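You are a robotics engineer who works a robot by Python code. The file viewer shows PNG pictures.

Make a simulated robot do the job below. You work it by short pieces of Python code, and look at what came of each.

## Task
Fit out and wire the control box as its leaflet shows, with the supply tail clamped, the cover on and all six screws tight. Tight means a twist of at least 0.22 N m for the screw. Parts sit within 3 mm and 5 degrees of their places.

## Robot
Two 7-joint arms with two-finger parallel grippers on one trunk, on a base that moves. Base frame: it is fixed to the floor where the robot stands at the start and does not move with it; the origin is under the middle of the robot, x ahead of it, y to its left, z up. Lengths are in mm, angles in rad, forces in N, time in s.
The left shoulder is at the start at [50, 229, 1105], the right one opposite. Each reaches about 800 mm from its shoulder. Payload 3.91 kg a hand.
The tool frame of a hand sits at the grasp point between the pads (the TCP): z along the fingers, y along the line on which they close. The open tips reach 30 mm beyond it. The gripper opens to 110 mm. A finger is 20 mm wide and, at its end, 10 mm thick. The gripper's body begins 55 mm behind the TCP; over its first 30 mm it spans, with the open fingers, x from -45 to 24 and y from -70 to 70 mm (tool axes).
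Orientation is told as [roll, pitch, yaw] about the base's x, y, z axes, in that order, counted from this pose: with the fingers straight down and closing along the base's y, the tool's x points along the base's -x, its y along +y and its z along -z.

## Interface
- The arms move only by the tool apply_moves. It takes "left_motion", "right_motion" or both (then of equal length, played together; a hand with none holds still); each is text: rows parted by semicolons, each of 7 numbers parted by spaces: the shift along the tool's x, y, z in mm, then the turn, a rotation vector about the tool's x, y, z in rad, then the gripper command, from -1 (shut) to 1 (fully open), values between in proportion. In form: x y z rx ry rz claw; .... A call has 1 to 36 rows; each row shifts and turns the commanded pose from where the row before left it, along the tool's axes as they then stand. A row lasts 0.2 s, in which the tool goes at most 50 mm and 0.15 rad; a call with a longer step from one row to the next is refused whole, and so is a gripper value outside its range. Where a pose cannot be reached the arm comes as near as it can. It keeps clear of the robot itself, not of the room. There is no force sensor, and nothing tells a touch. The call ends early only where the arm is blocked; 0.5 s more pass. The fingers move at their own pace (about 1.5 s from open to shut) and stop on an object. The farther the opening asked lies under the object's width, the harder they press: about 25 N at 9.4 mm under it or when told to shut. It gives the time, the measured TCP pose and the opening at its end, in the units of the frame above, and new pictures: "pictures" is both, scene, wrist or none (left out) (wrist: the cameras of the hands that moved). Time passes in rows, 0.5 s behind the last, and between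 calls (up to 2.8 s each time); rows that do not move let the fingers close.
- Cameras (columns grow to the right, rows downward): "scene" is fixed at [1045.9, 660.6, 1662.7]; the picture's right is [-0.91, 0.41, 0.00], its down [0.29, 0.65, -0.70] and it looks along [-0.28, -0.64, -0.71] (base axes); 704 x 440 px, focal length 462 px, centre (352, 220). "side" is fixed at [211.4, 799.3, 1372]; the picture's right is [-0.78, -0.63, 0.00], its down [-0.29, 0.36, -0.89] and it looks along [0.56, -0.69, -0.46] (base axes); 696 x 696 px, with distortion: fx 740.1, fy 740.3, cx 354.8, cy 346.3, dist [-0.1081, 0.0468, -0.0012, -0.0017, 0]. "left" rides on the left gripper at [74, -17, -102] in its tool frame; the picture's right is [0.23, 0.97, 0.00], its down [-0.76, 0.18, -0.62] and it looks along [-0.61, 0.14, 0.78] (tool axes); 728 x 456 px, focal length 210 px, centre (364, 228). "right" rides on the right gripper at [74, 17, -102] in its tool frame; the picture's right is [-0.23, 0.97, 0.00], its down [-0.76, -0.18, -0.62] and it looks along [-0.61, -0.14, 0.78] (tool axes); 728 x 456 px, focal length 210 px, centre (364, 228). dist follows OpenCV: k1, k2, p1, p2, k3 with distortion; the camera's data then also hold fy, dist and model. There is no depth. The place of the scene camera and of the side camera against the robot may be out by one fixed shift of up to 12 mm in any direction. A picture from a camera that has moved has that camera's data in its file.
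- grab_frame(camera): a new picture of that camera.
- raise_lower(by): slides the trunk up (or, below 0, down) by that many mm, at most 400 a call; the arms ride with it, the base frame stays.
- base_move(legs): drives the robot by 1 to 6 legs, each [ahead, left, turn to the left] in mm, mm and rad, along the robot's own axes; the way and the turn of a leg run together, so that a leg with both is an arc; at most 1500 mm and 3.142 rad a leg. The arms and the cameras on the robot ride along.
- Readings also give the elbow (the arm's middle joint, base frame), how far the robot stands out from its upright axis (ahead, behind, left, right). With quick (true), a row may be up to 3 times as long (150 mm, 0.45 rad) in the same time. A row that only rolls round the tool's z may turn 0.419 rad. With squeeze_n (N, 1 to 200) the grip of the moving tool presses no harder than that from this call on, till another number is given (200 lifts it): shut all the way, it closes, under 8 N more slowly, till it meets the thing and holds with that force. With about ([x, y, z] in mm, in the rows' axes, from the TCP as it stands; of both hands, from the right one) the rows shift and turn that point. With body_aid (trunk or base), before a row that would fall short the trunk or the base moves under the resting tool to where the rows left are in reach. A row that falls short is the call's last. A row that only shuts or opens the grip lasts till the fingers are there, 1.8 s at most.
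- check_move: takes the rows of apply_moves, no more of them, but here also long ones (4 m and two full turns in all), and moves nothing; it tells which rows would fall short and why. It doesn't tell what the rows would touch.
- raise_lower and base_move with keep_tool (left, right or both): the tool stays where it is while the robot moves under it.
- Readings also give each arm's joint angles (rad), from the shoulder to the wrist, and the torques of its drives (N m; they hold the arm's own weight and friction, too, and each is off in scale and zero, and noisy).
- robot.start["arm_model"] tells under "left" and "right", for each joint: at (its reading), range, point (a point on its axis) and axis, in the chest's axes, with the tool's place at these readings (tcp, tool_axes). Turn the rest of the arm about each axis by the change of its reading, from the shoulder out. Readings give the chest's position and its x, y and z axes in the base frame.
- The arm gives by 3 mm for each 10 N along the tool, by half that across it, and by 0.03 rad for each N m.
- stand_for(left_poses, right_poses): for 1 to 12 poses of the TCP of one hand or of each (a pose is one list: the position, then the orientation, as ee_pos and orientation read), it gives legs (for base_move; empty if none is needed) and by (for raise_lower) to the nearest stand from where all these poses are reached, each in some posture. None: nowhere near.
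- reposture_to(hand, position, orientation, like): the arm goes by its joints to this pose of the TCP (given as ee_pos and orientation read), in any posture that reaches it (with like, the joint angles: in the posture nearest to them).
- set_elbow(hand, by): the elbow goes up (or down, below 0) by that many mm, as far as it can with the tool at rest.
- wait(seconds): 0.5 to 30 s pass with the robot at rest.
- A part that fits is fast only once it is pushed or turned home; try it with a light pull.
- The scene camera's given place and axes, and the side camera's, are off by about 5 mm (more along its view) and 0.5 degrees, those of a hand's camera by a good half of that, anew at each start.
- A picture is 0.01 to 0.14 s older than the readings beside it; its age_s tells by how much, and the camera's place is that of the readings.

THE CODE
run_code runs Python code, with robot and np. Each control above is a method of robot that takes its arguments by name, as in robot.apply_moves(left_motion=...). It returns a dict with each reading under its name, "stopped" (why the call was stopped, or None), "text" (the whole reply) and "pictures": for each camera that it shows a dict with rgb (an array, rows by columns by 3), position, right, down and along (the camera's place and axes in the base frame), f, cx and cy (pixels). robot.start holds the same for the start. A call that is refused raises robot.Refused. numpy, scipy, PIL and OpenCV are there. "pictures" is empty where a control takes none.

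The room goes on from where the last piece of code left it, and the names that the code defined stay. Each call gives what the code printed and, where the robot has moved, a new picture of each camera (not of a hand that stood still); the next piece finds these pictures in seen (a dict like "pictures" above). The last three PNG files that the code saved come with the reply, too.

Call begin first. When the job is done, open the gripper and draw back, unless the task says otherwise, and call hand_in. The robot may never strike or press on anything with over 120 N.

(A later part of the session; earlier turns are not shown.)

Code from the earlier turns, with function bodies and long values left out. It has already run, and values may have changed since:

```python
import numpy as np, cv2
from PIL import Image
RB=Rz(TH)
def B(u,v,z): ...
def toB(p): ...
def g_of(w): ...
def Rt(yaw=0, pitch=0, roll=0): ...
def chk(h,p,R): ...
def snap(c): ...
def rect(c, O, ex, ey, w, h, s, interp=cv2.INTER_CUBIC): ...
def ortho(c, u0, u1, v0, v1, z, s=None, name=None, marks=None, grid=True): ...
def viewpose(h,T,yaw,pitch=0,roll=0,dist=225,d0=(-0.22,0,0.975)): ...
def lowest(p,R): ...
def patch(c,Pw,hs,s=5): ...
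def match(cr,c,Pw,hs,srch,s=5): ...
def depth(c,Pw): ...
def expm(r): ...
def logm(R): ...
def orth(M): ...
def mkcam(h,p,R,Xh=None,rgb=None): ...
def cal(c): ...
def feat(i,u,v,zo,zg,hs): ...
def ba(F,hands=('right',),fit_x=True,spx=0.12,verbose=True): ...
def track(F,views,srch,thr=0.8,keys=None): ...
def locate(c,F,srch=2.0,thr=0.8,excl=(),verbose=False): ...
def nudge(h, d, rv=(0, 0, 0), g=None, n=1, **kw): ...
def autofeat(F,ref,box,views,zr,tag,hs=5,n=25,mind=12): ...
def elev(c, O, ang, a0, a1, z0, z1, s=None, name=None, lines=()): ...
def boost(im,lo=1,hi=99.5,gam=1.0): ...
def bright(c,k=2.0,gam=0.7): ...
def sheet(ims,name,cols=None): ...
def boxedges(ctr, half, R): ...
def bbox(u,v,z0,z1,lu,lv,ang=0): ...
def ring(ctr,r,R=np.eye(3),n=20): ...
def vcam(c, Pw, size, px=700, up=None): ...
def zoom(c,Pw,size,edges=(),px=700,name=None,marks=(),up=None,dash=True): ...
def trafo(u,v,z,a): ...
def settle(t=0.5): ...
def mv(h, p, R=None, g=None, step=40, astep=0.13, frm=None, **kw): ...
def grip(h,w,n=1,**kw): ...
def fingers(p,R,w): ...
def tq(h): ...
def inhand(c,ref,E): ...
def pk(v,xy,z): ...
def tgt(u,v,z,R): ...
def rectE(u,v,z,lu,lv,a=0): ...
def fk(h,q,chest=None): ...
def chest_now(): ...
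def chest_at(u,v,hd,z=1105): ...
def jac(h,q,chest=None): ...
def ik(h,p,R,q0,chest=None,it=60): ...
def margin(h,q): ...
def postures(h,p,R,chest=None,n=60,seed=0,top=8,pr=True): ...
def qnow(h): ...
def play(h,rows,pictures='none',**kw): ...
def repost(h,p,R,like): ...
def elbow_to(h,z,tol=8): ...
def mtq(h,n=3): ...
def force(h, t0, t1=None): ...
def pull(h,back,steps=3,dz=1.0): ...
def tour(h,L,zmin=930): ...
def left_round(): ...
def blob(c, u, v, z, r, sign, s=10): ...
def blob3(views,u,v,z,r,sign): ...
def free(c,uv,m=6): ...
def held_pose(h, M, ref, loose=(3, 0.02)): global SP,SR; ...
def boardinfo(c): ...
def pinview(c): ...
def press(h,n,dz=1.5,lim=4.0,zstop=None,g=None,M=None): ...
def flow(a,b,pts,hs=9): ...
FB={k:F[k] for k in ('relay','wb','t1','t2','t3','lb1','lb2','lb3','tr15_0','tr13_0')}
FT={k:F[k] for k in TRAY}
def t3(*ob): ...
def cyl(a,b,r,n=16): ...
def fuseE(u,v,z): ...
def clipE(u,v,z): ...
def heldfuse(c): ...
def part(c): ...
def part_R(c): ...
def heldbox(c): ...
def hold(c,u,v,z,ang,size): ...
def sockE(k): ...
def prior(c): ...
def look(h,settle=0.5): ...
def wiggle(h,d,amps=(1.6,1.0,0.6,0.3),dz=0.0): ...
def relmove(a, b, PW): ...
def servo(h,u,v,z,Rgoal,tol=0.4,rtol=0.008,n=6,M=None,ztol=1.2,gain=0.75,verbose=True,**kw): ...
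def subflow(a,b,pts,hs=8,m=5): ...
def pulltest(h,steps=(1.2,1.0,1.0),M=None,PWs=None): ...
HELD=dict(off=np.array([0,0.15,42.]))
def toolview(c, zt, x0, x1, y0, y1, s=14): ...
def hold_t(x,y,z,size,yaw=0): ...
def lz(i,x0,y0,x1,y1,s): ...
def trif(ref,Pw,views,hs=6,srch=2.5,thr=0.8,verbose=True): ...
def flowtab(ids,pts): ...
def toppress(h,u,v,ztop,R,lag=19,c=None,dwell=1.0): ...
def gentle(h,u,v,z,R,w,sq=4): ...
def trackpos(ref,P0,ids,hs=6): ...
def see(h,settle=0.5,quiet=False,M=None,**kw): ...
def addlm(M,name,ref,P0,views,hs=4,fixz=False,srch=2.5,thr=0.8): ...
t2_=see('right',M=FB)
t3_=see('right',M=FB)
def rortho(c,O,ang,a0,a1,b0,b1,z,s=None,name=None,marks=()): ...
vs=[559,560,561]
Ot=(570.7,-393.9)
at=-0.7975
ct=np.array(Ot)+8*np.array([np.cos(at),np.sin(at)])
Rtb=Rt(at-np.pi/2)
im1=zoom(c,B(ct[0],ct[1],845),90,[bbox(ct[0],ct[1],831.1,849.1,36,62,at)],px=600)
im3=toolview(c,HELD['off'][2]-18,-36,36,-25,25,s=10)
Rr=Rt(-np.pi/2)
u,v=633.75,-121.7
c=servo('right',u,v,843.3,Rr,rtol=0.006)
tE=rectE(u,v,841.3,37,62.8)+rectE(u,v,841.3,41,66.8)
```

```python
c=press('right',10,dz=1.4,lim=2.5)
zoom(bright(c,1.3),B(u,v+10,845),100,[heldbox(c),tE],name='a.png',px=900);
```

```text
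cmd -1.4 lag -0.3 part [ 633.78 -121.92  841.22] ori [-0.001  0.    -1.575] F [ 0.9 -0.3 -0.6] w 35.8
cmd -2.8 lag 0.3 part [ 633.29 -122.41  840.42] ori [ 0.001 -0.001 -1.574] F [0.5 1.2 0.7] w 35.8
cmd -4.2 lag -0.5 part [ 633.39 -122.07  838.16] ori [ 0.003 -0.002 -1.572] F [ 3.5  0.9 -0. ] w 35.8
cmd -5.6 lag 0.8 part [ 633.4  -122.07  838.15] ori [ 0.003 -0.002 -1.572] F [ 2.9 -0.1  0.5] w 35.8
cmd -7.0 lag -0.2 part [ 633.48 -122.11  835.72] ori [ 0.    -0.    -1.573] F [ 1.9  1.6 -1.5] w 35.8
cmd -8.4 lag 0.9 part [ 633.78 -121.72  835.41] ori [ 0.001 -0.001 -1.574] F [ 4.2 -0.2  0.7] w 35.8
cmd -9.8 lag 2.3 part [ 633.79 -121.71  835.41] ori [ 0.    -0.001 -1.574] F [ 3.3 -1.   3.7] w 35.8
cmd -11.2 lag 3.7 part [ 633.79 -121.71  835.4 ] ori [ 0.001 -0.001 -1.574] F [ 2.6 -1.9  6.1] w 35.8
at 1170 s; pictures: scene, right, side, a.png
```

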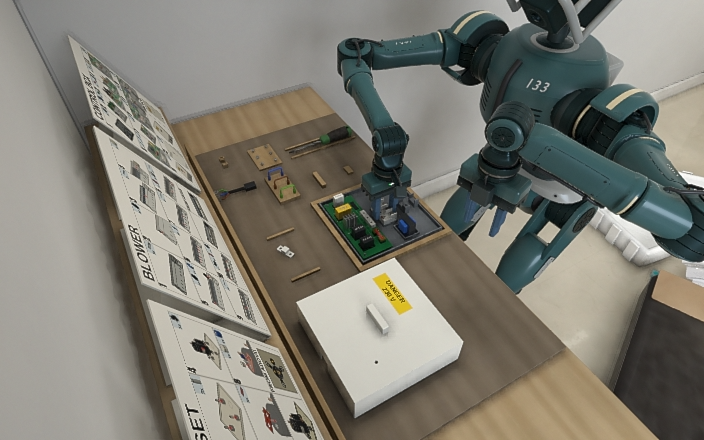

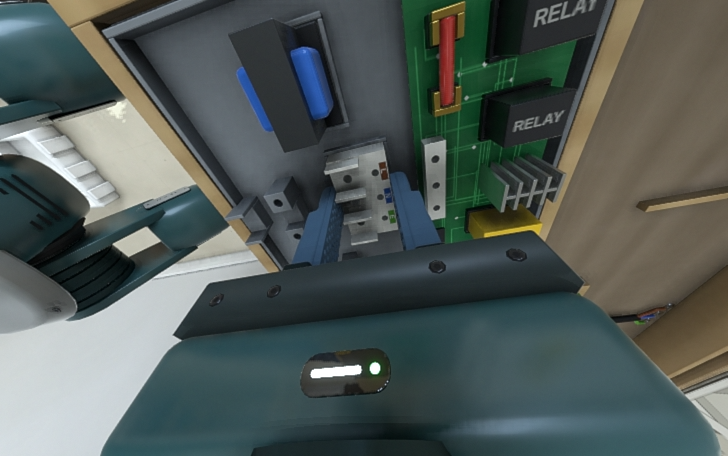

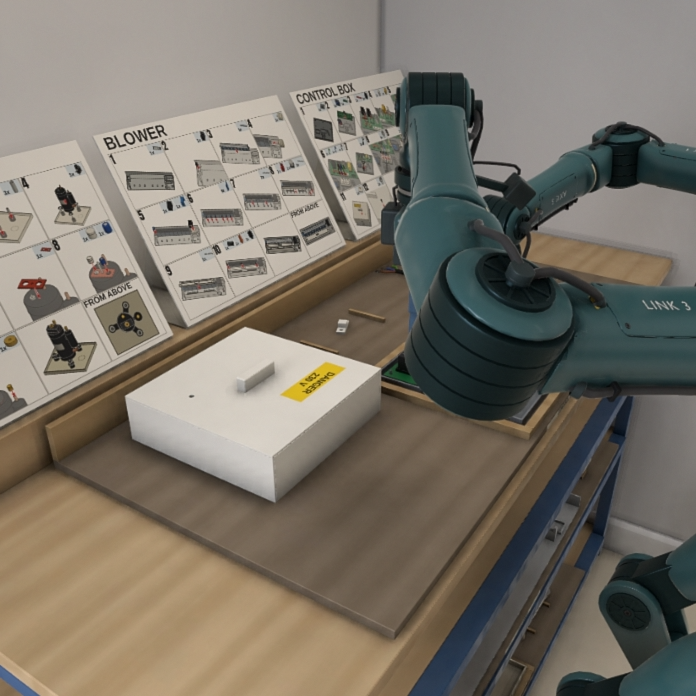

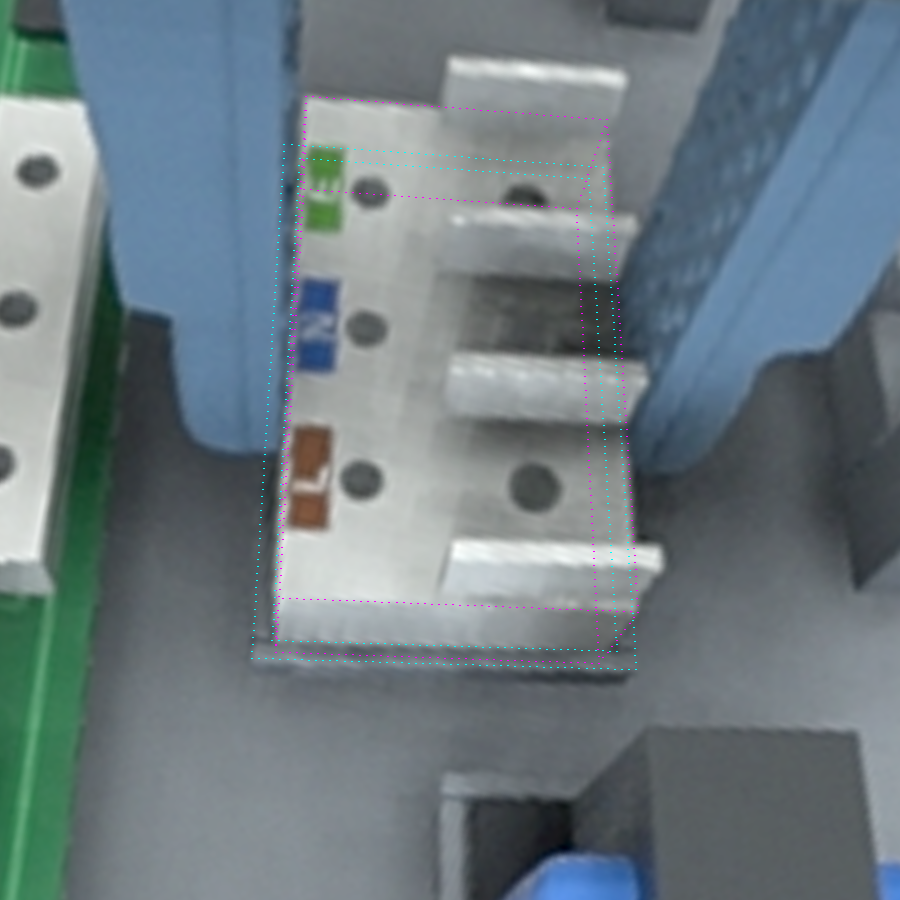

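```python
nudge('right',(0,0,3.0)); grip('right',44,squeeze_n=200); c=see('right')
mv('right',B(u,v,905),Rr,frm=c); 
c=toppress('right',627.5,-112.7,862.4,Rr,lag=16)
mv('right',B(640,-140,915),Rr,g=g_of(70),frm=c); ca=see('right')
mv('right',B(665,-120,915),Rt(0),frm=ca); cb=see('right')
mv('right',B(690,-120,925),Rt(0),frm=cb); cb2=see('right')
mv('right',B(620,-140,925),Rt(-2.4),frm=cb2); cc_=see('right')
vs=[ca['id'],cb['id'],cb2['id'],cc_['id']]
for nm,P0 in dict(s1=(625.8,-103.7,853.4),s2=(625.8,-121.7,853.4),s3=(625.8,-139.7,853.4),k1=(643.8,-103.7,853.4),k2=(643.8,-121.7,853.4),k3=(643.8,-139.7,853.4)).items():
    addlm(FT,nm,cb2['id'],P0,vs,hs=3.5)
sheet([ortho(x,605,695,-160,-85,853.4,s=9,marks=[toB(FT[k]['P']) for k in ('s1','s2','s3','k1','k2','k3','p_h1','p_h2','p_h3')]) for x in (cb,cb2)],'a.png')
```

```text
view 584 tcp [ 633.37 -121.16  874.31] ori [ 0.0001 -0.001  -1.5736] w 43.8 lm 8/8 med 0.19 dev [-0.63  1.41 -0.21]
  pressed: tip-31.8 at [ 627.38 -113.21  861.75] F [-3.  -5.9 30.6]
view 589 tcp [ 640.21 -141.31  916.01] ori [-0.0007 -0.0005 -1.5689] w 70.4 lm 11/11 med 0.08 dev [-0.5   1.46 -0.69]
view 590 tcp [ 665.85 -118.3   913.41] ori [-0.0015  0.0018 -0.0011] w 70.4 lm 14/14 med 0.09 dev [-1.2   0.78 -0.14]
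view 591 tcp [ 689.83 -120.63  924.97] ori [-0.001   0.001  -0.0025] w 70.4 lm 17/18 med 0.15 dev [0.34 0.86 0.29]
view 592 tcp [ 619.17 -139.31  924.22] ori [ 0.0056  0.0036 -2.3963] w 70.4 lm 13/14 med 0.09 dev [-0.19  1.6  -0.42]
s1 [ 625.86 -103.68  852.77] [591, 589, 590, 592] [0.03 0.07 0.02 0.05]
s2 [ 625.78 -121.77  852.97] [591, 589, 590, 592] [0.05 0.07 0.04 0.07]
s3 [ 625.82 -139.76  852.94] [591, 589, 590, 592] [0.04 0.09 0.05 0.07]
k1 [ 643.88 -103.7   852.86] [591, 589, 590, 592] [0.01 0.04 0.02 0.02]
k2 [ 643.89 -121.76  852.87] [591, 589, 590, 592] [0.01 0.05 0.02 0.03]
k3 [ 643.88 -139.8   852.98] [591, 589, 590, 592] [0.02 0.03 0.02 0.04]
at 1192 s; pictures: scene, right, side, a.png
```

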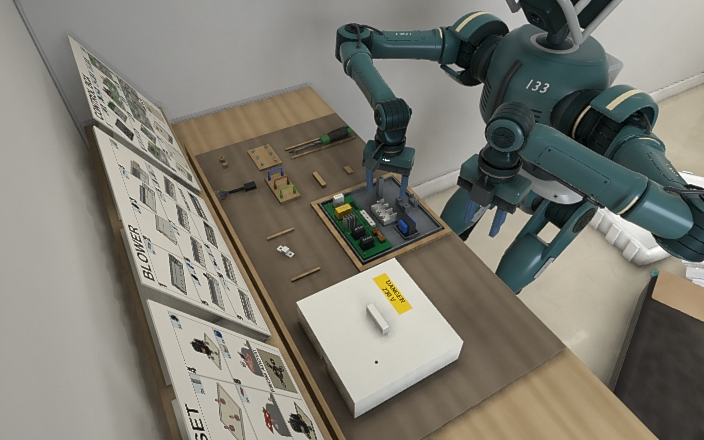

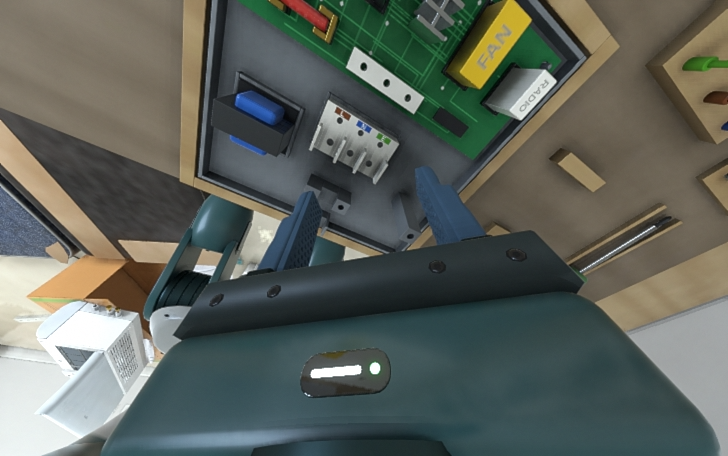

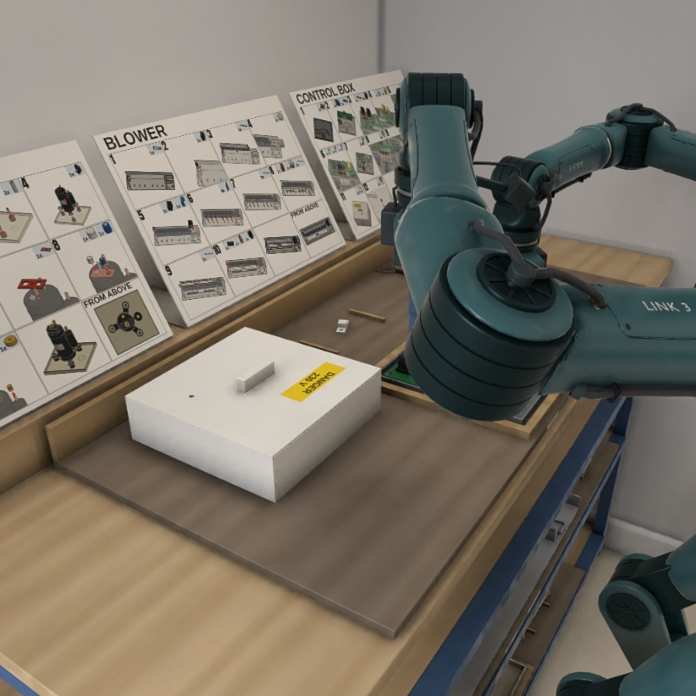

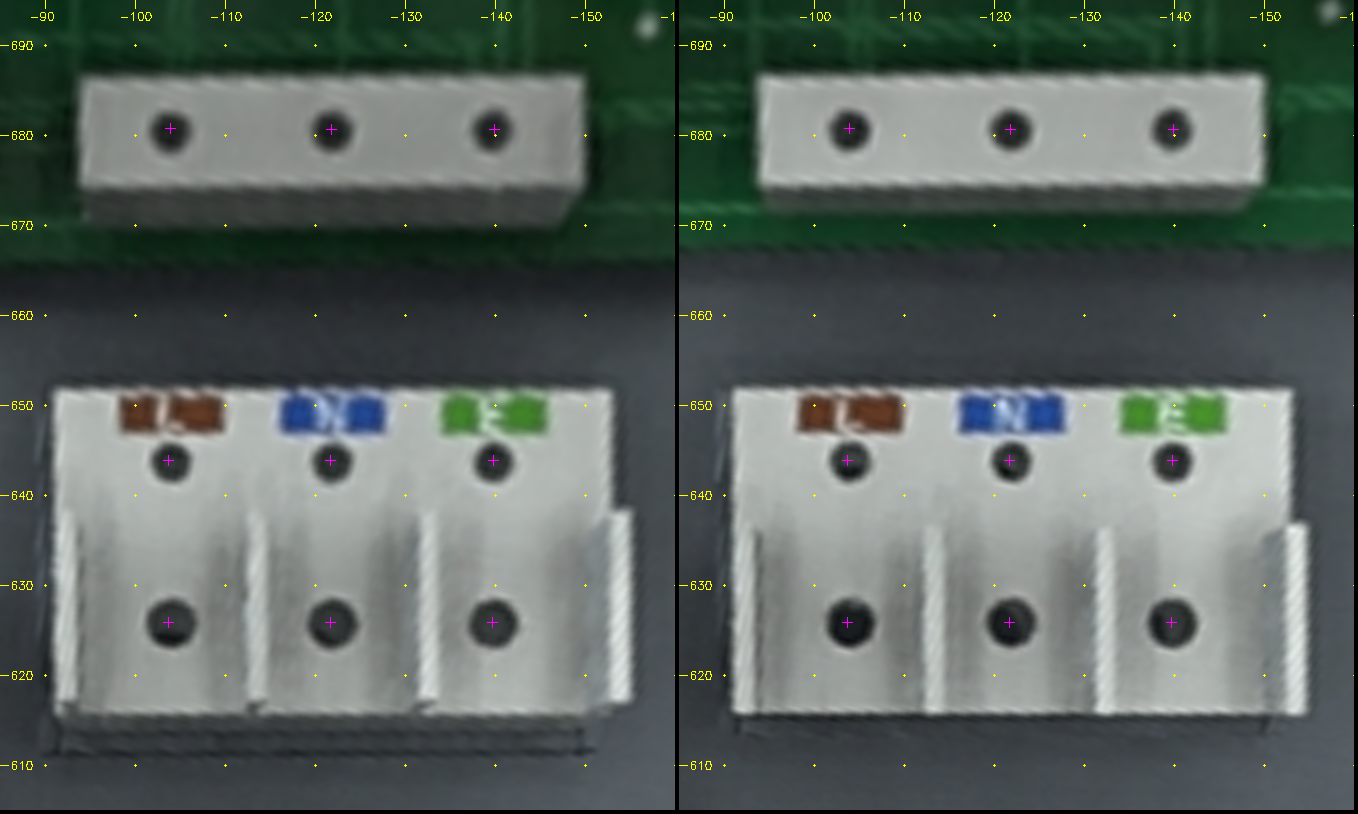

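```python
mv('right',B(700,-260,960),Rt(-1.2),frm=cc_)
LV2=[]
for p_,R_ in [((770,-335,930),Rt(0)),((815,-340,930),Rt(0)),((812,-335,930),Rt(-np.pi/2)),((812,-375,935),Rt(-np.pi/2)),((790,-345,935),Rt(-2.6))]:
    t=chk('right',B(*p_),R_)['text']; print(t[:100])
    if 'every row' in t:
        mv('right',B(*p_),R_); LV2.append(see('right',M={}))
sheet([zoom(x,B(812,-340,860),130,px=520) for x in LV2],'a.png',cols=3)
```

```text
every row is in reach
view 593 tcp [ 767.28 -334.55  931.18] ori [-0.0045 -0.005  -0.0046] w 70.4 
every row is in reach
view 594 tcp [ 816.04 -341.49  929.47] ori [0.0003 0.0008 0.0021] w 70.4 
every row is in reach
view 595 tcp [ 809.24 -336.53  929.15] ori [-0.0016  0.0005 -1.5669] w 70.4 
every row is in reach
view 596 tcp [ 812.32 -375.37  935.04] ori [-0.0009  0.0005 -1.5748] w 70.4 
every row is in reach
view 597 tcp [ 789.28 -345.86  935.02] ori [-0.0002  0.0049 -2.5998] w 70.4
at 1208 s; pictures: scene, right, side, a.png
```

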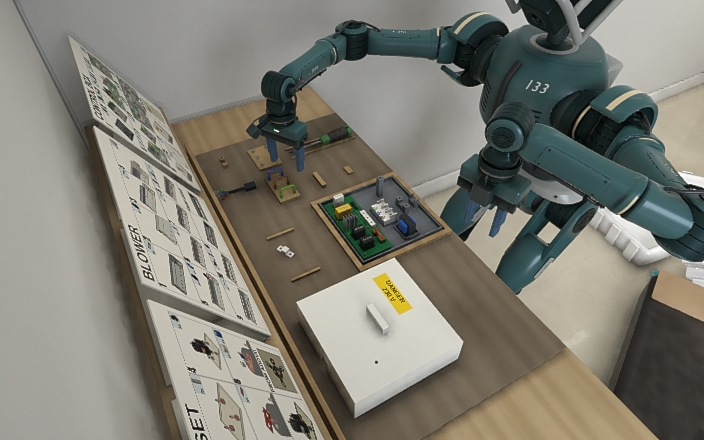

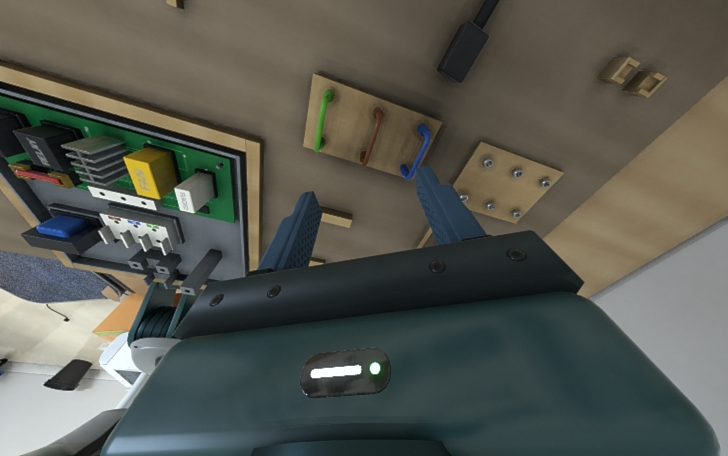

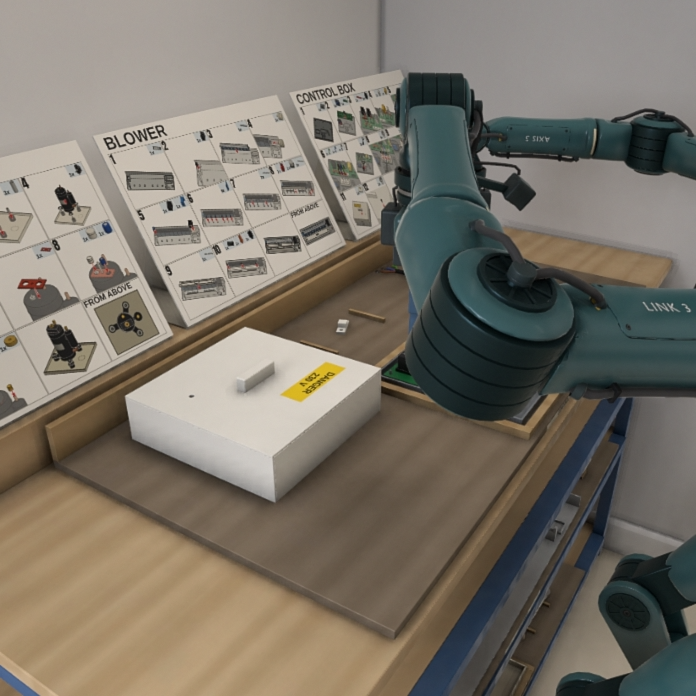

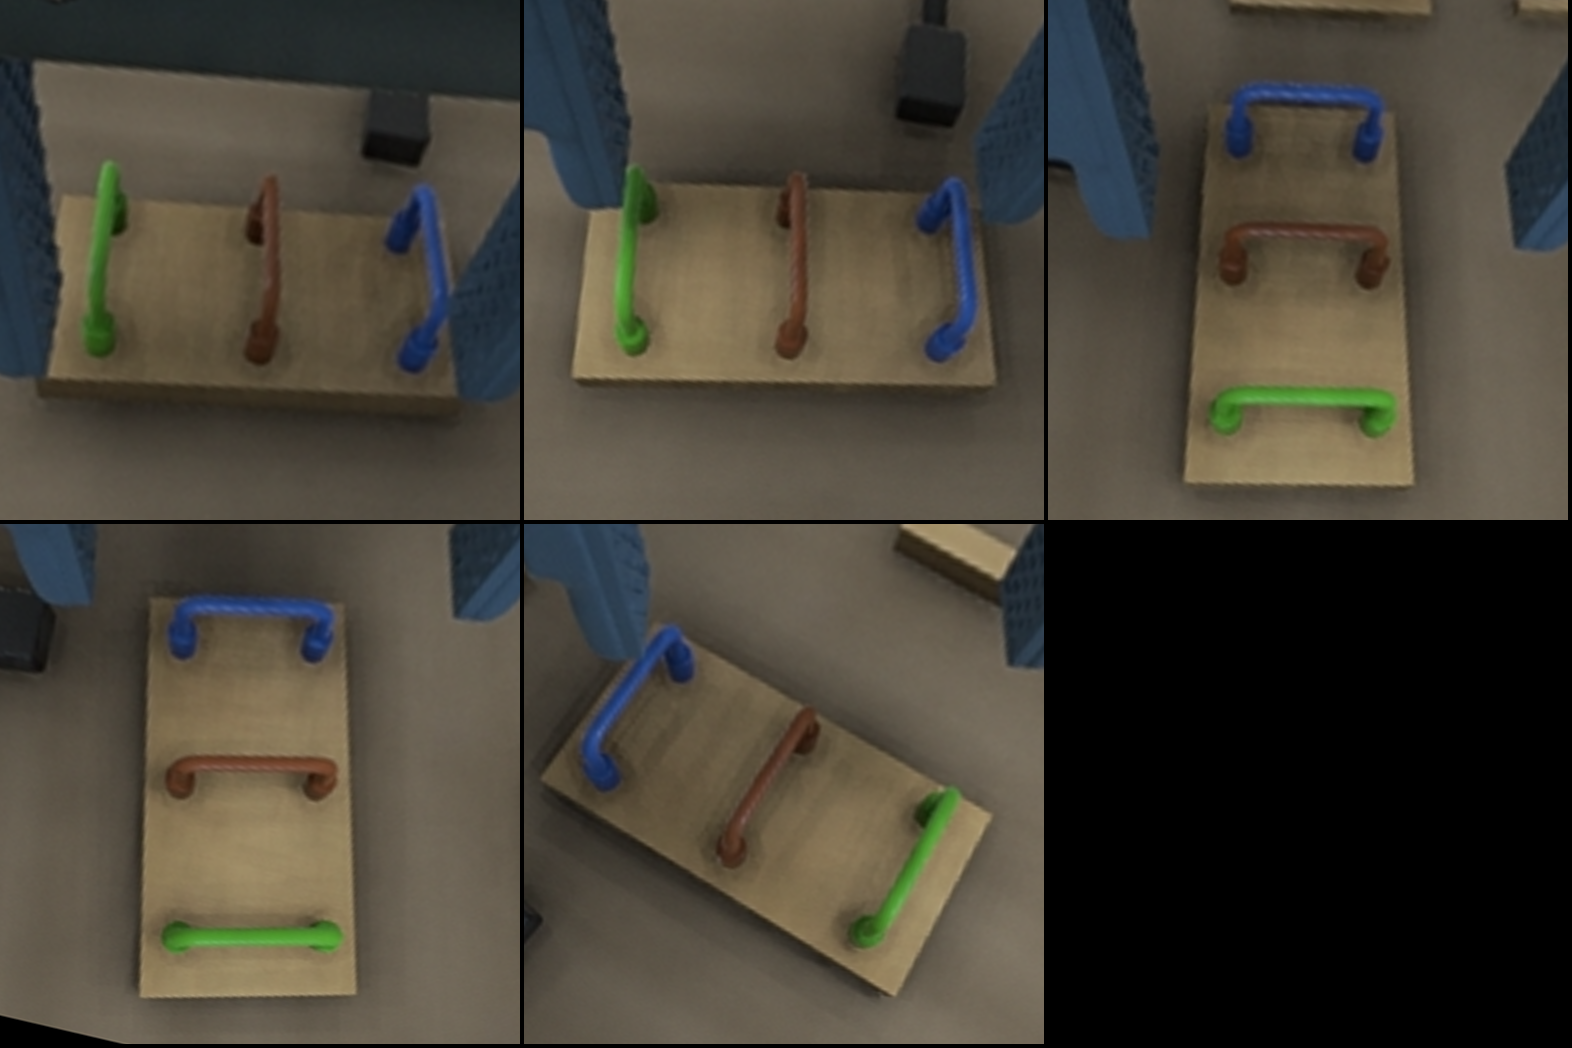

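```python
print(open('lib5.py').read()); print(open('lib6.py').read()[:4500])
sheet([ortho(x,775,850,-400,-280,843,s=5.8) for x in LV2[:4]],'a.png',cols=2)
```

```text
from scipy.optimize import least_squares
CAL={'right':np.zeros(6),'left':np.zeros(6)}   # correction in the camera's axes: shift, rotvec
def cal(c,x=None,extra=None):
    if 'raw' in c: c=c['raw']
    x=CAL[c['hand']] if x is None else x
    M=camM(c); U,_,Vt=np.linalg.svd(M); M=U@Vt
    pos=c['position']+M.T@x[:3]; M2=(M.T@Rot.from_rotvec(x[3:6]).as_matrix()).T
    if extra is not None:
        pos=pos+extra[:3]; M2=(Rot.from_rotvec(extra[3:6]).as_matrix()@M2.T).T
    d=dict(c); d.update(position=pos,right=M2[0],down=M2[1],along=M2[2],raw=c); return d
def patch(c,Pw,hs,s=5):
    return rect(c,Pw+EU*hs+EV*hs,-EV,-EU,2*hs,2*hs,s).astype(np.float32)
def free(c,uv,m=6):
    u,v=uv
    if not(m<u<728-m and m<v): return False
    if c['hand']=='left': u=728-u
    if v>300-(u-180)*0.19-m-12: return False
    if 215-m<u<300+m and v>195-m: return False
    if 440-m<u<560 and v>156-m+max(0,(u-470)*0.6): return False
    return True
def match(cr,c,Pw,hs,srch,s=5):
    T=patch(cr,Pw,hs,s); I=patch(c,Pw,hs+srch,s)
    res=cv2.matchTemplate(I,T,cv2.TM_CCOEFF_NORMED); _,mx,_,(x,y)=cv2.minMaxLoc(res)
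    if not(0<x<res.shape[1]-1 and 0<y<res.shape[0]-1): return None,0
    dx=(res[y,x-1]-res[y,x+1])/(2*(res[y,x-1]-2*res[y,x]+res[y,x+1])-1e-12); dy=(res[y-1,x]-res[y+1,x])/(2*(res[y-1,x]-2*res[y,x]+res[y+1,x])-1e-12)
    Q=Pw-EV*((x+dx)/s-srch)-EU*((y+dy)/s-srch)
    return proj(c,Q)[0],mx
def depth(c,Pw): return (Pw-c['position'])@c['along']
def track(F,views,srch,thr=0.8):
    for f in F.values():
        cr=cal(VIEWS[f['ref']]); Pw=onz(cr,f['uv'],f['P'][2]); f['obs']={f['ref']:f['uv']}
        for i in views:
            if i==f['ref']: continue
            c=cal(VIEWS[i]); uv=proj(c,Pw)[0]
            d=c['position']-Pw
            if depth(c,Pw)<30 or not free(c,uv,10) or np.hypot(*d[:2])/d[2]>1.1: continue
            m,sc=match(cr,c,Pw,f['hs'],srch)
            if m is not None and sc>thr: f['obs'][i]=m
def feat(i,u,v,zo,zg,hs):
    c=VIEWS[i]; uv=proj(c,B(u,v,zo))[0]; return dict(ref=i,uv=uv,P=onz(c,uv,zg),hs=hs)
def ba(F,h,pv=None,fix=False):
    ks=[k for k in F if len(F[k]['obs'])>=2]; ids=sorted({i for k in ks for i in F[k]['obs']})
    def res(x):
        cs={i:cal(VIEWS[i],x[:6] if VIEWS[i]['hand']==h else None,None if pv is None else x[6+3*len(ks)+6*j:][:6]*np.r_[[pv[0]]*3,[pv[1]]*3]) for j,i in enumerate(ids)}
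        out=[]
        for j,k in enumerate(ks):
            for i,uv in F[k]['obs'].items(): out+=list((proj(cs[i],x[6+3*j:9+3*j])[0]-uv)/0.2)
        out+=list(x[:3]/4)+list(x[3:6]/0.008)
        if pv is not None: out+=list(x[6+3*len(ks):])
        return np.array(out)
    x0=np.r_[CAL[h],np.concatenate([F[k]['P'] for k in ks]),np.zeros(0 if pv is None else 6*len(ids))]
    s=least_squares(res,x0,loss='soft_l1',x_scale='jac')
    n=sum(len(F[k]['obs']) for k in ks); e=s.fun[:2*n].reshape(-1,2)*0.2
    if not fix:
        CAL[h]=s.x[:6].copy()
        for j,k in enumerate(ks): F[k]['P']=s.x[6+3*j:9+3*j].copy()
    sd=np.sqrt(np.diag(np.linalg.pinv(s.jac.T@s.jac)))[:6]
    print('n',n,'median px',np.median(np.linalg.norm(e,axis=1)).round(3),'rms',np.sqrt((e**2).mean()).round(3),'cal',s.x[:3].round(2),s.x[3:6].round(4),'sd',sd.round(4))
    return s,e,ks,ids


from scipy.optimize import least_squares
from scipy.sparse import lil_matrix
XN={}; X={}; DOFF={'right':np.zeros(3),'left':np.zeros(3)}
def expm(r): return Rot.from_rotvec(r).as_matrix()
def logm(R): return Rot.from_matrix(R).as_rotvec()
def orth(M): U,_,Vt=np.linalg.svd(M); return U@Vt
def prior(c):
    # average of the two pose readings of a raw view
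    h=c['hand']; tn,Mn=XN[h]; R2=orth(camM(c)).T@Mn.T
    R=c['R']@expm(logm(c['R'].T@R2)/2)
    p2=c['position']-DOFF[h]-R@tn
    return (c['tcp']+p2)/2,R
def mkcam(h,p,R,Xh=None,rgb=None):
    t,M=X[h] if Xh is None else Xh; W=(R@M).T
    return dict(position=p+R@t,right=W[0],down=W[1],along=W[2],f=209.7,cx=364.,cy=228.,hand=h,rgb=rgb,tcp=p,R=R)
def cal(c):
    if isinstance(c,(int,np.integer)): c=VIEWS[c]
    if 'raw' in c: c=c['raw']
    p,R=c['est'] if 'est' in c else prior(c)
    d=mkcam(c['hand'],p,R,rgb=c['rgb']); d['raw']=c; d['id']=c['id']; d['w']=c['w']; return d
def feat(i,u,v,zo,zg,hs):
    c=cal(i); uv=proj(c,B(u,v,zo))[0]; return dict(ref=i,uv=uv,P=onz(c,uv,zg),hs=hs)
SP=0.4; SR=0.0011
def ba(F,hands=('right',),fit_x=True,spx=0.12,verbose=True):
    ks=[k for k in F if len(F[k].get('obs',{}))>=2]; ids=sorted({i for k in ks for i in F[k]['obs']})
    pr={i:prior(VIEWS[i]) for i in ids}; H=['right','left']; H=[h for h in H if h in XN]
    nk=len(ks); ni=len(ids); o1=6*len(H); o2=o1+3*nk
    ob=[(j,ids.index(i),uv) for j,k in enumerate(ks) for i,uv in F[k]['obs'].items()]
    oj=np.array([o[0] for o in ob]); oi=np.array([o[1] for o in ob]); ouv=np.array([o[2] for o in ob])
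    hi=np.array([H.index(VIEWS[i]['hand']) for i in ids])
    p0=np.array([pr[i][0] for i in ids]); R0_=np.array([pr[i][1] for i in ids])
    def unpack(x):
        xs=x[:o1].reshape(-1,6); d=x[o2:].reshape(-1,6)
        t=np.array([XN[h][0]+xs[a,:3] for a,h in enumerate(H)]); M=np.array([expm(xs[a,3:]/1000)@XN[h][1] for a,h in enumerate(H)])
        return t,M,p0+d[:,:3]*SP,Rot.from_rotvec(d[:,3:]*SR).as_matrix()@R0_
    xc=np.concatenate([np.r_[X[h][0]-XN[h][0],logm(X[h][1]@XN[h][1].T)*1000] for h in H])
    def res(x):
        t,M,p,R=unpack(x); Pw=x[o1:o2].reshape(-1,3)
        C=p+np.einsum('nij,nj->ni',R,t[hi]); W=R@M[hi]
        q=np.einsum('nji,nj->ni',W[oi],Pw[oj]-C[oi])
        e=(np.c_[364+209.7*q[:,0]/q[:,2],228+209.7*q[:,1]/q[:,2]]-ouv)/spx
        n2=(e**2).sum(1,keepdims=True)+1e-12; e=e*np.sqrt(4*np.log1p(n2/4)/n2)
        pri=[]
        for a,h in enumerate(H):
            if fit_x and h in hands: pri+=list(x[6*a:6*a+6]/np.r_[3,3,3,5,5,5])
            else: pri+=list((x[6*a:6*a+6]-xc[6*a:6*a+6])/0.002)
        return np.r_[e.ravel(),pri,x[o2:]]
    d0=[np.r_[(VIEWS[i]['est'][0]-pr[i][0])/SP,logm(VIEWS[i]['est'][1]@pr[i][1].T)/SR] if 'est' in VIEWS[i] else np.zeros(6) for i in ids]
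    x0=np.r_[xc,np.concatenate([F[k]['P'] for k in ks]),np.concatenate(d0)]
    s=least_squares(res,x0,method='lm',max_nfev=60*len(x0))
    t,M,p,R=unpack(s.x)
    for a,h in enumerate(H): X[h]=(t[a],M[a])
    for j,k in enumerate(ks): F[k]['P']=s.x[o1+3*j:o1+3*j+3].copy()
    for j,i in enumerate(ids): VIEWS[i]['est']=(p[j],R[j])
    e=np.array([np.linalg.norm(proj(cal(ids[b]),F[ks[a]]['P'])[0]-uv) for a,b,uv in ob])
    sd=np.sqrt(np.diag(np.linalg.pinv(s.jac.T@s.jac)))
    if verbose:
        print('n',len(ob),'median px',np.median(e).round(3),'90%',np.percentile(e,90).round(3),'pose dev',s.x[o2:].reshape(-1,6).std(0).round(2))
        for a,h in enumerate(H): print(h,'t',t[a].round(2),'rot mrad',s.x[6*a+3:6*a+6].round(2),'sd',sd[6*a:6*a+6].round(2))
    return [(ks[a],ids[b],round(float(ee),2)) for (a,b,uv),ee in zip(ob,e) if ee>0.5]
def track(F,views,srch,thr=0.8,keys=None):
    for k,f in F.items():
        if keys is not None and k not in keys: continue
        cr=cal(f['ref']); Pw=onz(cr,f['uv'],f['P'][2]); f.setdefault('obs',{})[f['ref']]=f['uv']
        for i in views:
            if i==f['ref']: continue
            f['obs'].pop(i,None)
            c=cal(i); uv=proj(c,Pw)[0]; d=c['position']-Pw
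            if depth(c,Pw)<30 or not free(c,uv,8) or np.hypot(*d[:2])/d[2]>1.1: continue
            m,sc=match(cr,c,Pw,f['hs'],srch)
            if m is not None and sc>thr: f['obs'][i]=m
at 1208 s; pictures: a.png
```

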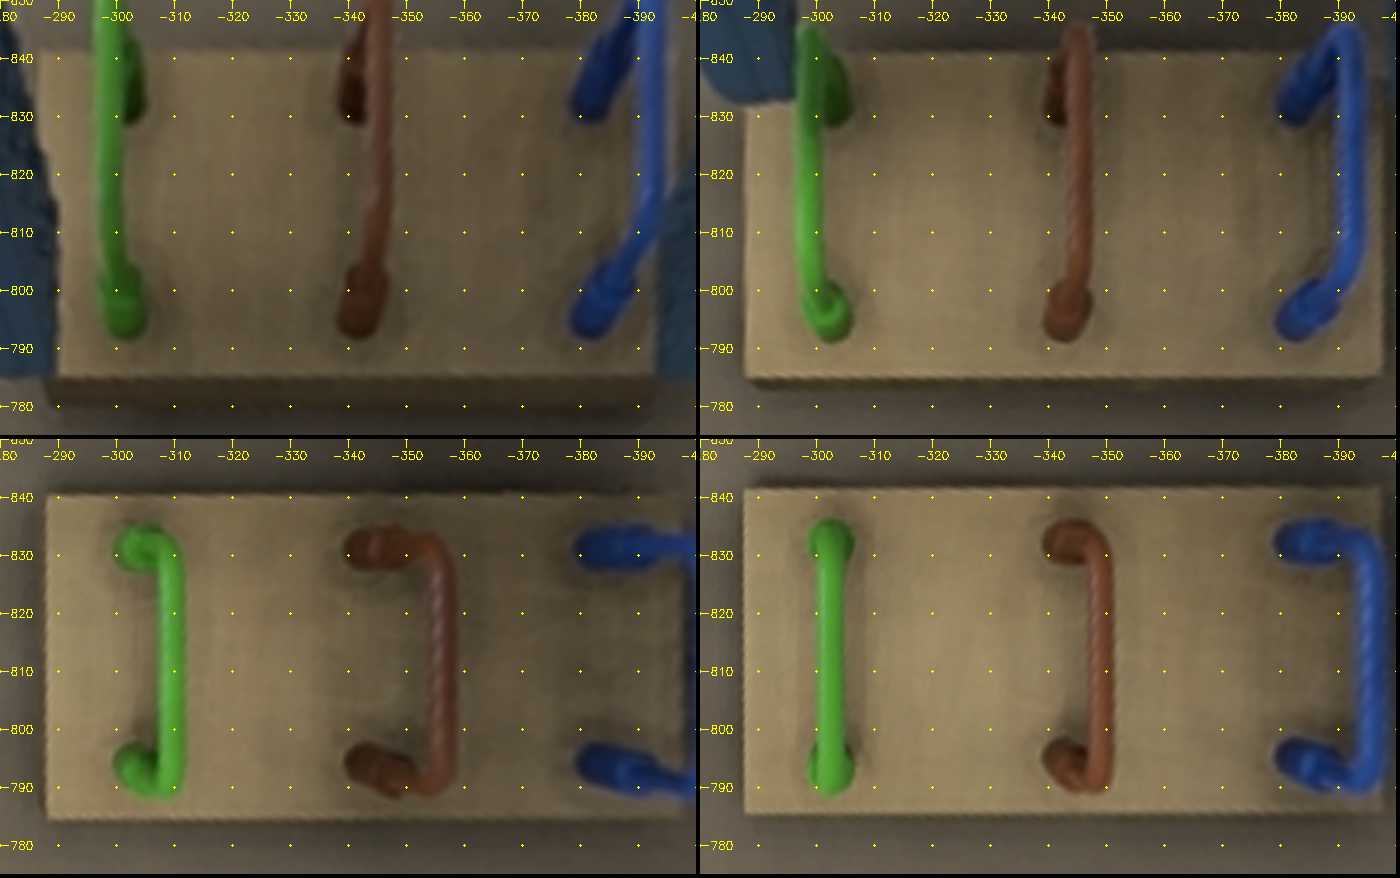

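```python
FL={}
ids=[x['id'] for x in LV2]
for nm,(uu,vv) in dict(c1=(841.3,-287.5),c2=(785.3,-287.5),c3=(841.5,-397.5),c4=(785.4,-397.5)).items():
    FL[nm]=feat(596,uu,vv,843,843,4)
track(FL,ids,3.5,0.7)
new=autofeat(FL,597,(760,900,-540,-410),ids,(830,848),'a',hs=5,n=10)
track(FL,ids,3.5,0.75)
print(ba(FL,fit_x=False))
track(FL,ids,1.5,0.8); print(ba(FL,fit_x=False))
for k,f in FL.items(): print(k,toB(f['P']).round(2),list(f['obs']))
def linkE(O,R,zb=27.5,L=36.9,pin=0,r=5):
    # O: midpoint between the boots' bottoms; R: link axes
    a=np.linspace(0,np.pi/2,5); pts=[(-L/2,0,-pin)]+[(-L/2+r-r*np.cos(t),0,zb-r+r*np.sin(t)) for t in a]
    pts=pts+[(-x,y,z) for x,y,z in pts[::-1]]; V=[O+R@np.array(p) for p in pts]
    E=list(zip(V[:-1],V[1:]))
    for s in(-1,1): E+=ring(O+R@np.array([s*L/2,0,0]),3.5,R,12)
    return E
sheet([zoom(cal(i),B(813,-345,858),110,[sum([linkE(B(813.3,vv,843),RB) for vv in(-302.5,-342.5,-382.5)],[])],px=690) for i in (593,595,596,597)],'a.png',cols=2)
```

```text
n 13 median px 0.013 90% 0.031 pose dev [0.6  0.55 0.3  0.19 0.14 0.18]
right t [  72.67   15.88 -102.5 ] rot mrad [-1.4  -4.21  1.24] sd [0. 0. 0. 0. 0. 0.]
left t [  72.32  -15.49 -102.5 ] rot mrad [-3.29 -2.22 -0.01] sd [0. 0. 0. 0. 0. 0.]
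[]
n 13 median px 0.015 90% 0.029 pose dev [0.6  0.55 0.32 0.19 0.14 0.18]
right t [  72.67   15.88 -102.5 ] rot mrad [-1.4  -4.21  1.24] sd [0. 0. 0. 0. 0. 0.]
left t [  72.32  -15.49 -102.5 ] rot mrad [-3.29 -2.22 -0.01] sd [0. 0. 0. 0. 0. 0.]
[]
c1 [ 840.77 -287.87  843.01] [596, 595, 597]
c2 [ 784.88 -287.86  843.28] [596, 594, 595, 597]
c3 [ 840.98 -398.    842.66] [596, 597]
c4 [ 785.4 -397.5  843. ] [596]
a597_0 [ 835.92 -444.14  836.47] [597, 594, 595, 596]
at 1208 s; pictures: a.png
```

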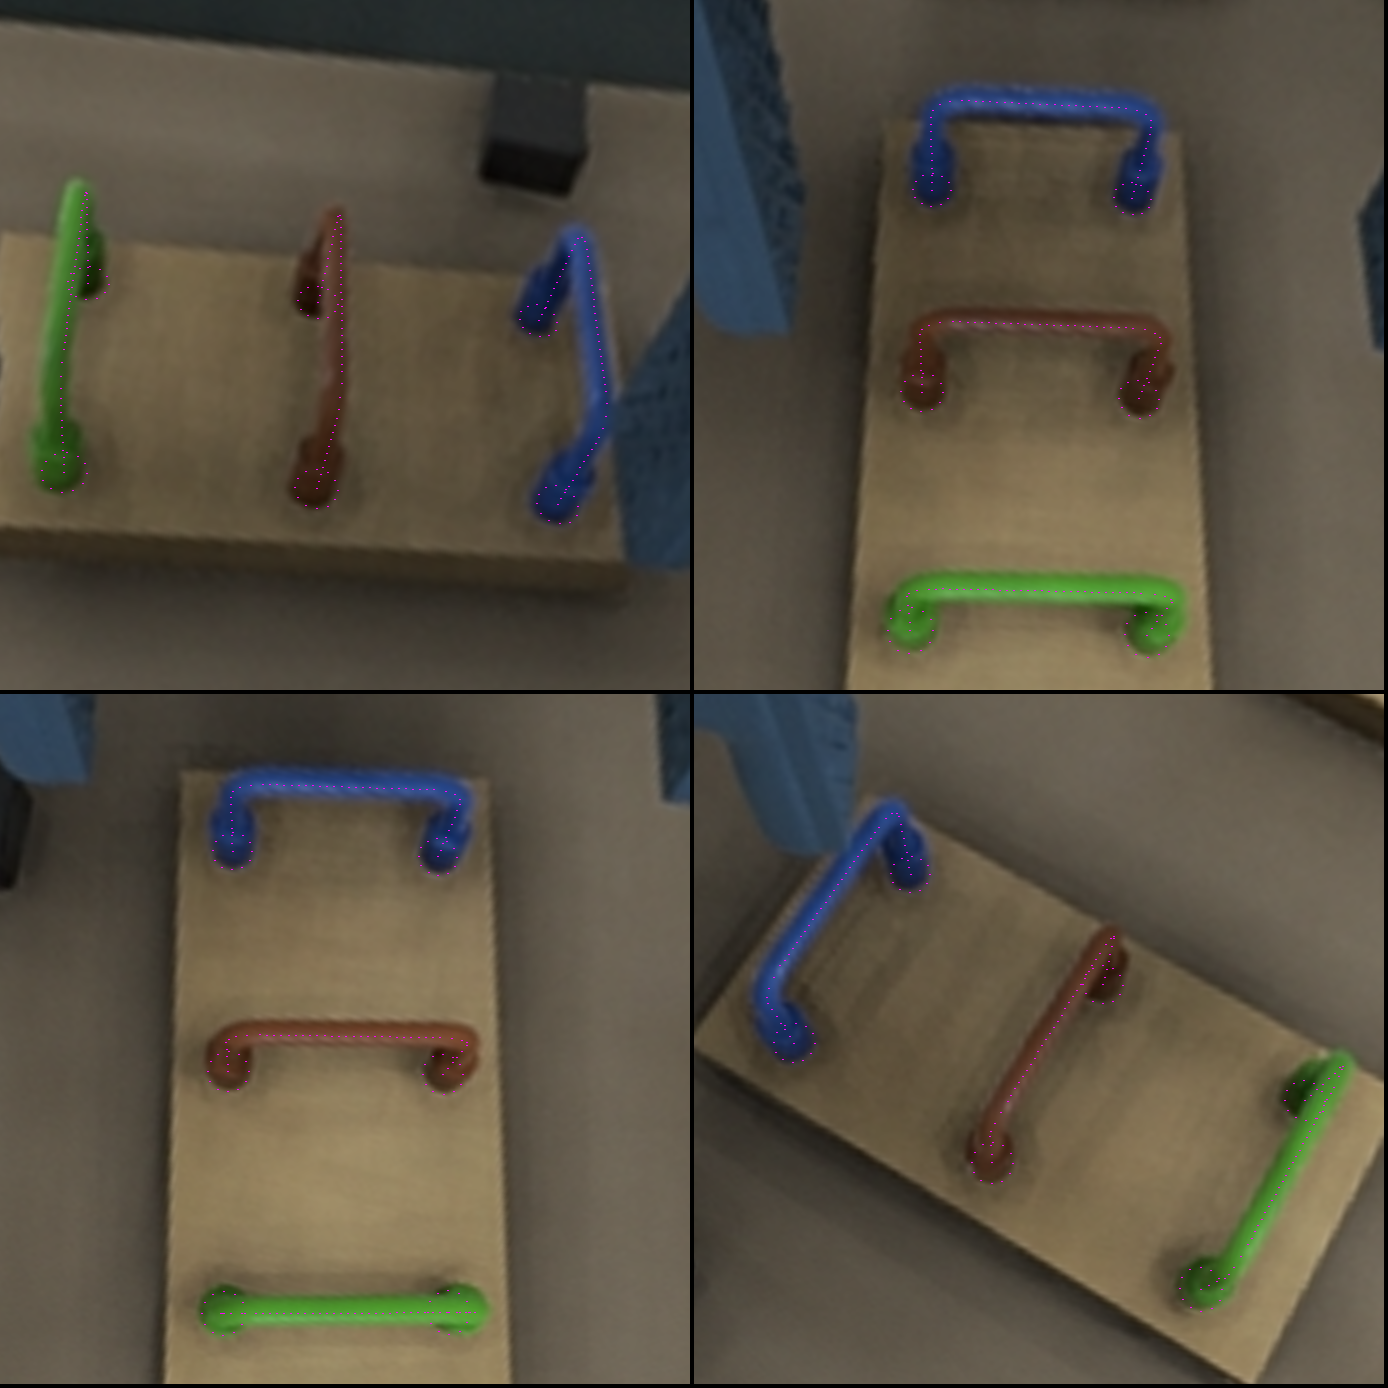

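```python
LK=dict(green=(812.9,-302.9),brown=(812.9,-342.9),blue=(812.9,-382.9))
R0_=Rt(0); uu,vv=LK['blue']
mv('right',B(800,-370,935),Rt(-1.3),g=g_of(16)); mv('right',B(uu,vv,918),R0_); c=see('right',M=FL)
mv('right',B(uu,vv,906),R0_,frm=c); c=see('right',M=FL)
im1=zoom(c,B(uu,vv,860),70,[linkE(B(uu,vv,843),RB,28)],px=690)
im2=toolview(c,c['tcp'][2]-871,-28,28,-20,20,s=12)
sheet([im1,im2],'a.png')
```

```text
view 598 tcp [ 812.03 -384.33  917.02] ori [0.0026 0.0005 0.0006] w 15.8 lm 2/2 med 0.10 dev [ 0.32 -0.88  0.36]
view 599 tcp [ 813.04 -382.98  906.42] ori [ 0.0036  0.0018 -0.0002] w 15.8 lm 2/2 med 0.08 dev [-0.36  0.12  0.6 ]
at 1216 s; pictures: scene, right, side, a.png
```

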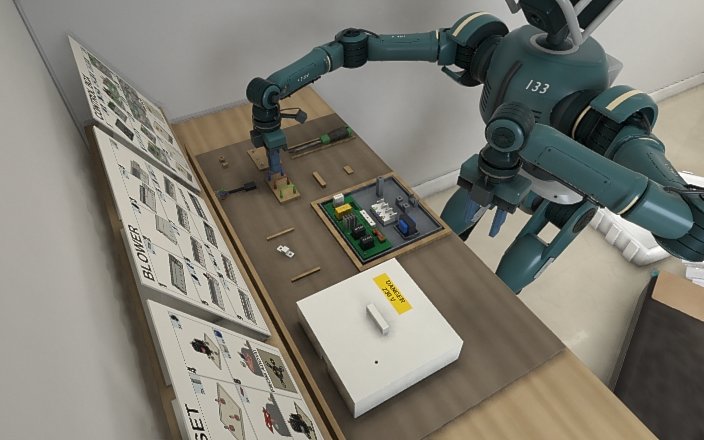

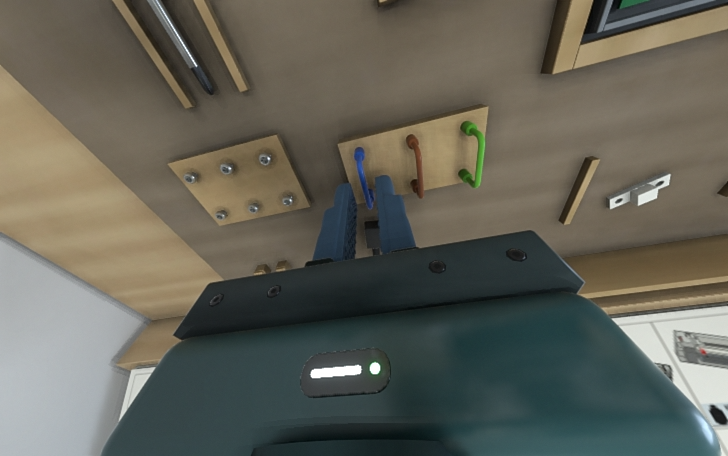

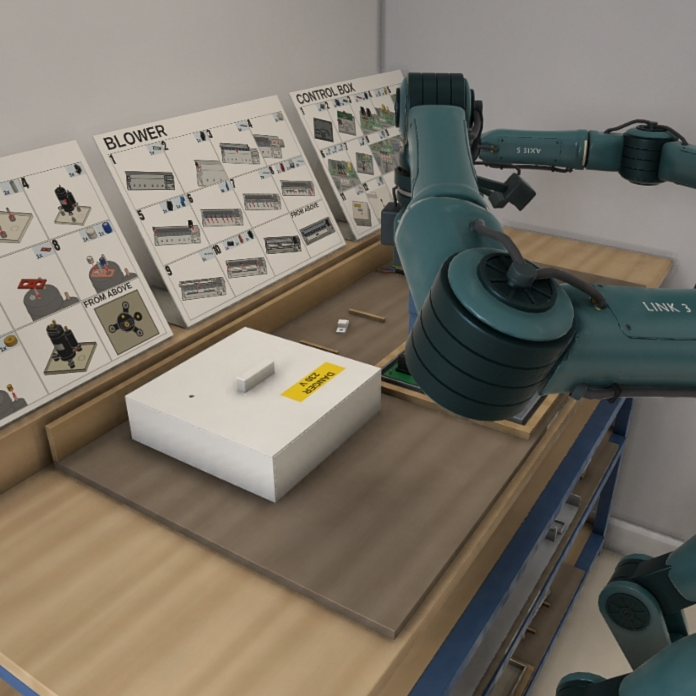

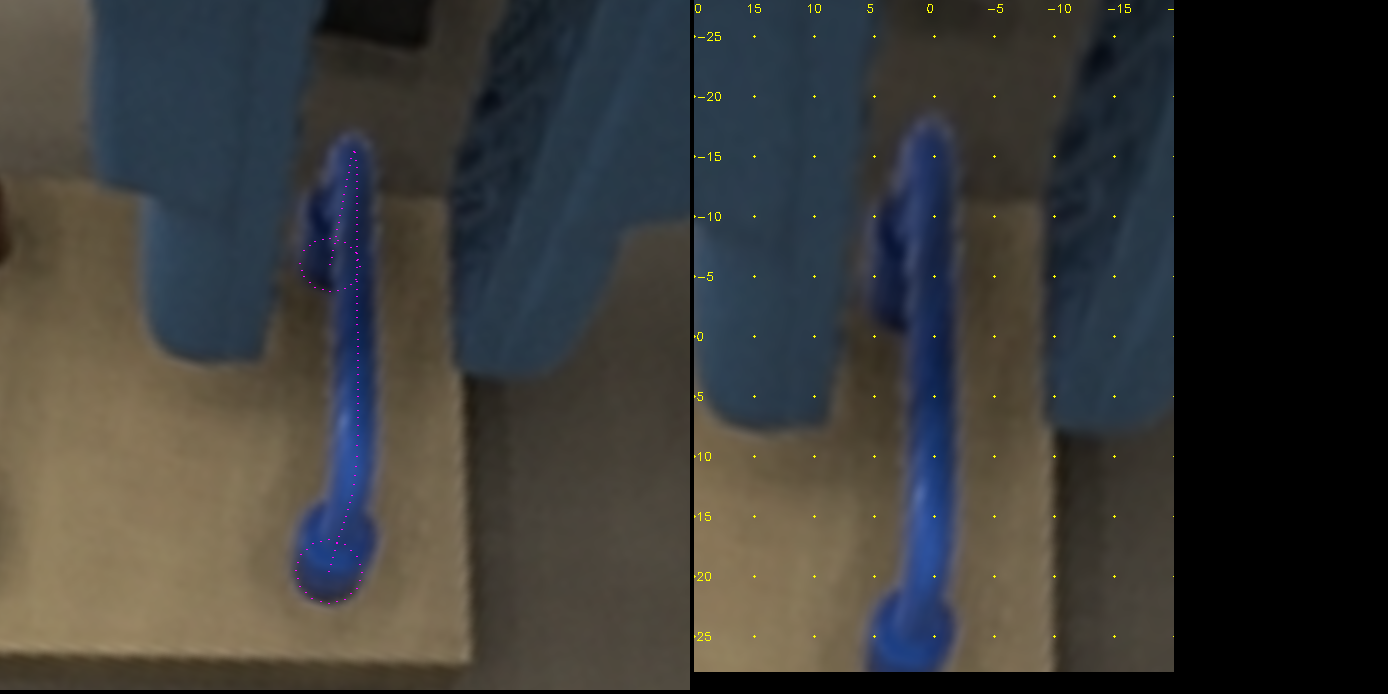

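```python
mv('right',B(uu,vv+0.2,894.5),R0_,frm=c); c=see('right',M=FL)
im0=toolview(c,c['tcp'][2]-871,-28,36,-14,14,s=12)
print(grip('right',0,squeeze_n=200)); settle(); c=see('right',M=FL); cg=c
im1=toolview(c,c['tcp'][2]-871,-28,36,-14,14,s=12)
t0=mtq('right',2)
for i in range(3):
    nudge('right',(0,0,4),n=2); c=see('right',M=FL); print(force('right',t0).round(1))
nudge('right',(0,0,14),n=2); c=see('right',M=FL)
im2=toolview(c,cg['tcp'][2]-871,-28,36,-14,14,s=12)
sheet([im0,im1,im2],'a.png')
```

```text
view 600 tcp [ 812.58 -382.    893.4 ] ori [-0.0036 -0.0024  0.0007] w 15.8 lm 2/2 med 0.19 dev [-0.87  0.3  -0.39]
2.7
view 601 tcp [ 812.6  -382.    893.38] ori [-0.0035 -0.0024  0.0007] w 2.7 lm 2/2 med 0.20 dev [-0.91  0.31 -0.32]
view 602 tcp [ 813.63 -381.63  897.7 ] ori [-0.0036 -0.0016  0.0001] w 2.7 lm 2/2 med 0.10 dev [ 0.26 -0.08  0.15]
[-1.   0.2  0.6]
view 603 tcp [ 813.55 -381.66  901.6 ] ori [-0.004  -0.002  -0.0001] w 2.7 lm 2/2 med 0.16 dev [-0.96 -0.52  0.82]
[-0.3  0.1  0.4]
view 604 tcp [ 813.13 -382.56  907.18] ori [-0.0043 -0.0022  0.0009] w 2.7 lm 2/2 med 0.23 dev [-0.92 -0.18  0.13]
[-0.7  0.3  0.7]
view 605 tcp [ 812.33 -382.01  920.99] ori [-0.005  -0.0014  0.0008] w 2.7 lm 2/2 med 0.19 dev [-0.45  0.03  0.73]
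at 1225 s; pictures: scene, right, side, a.png
```

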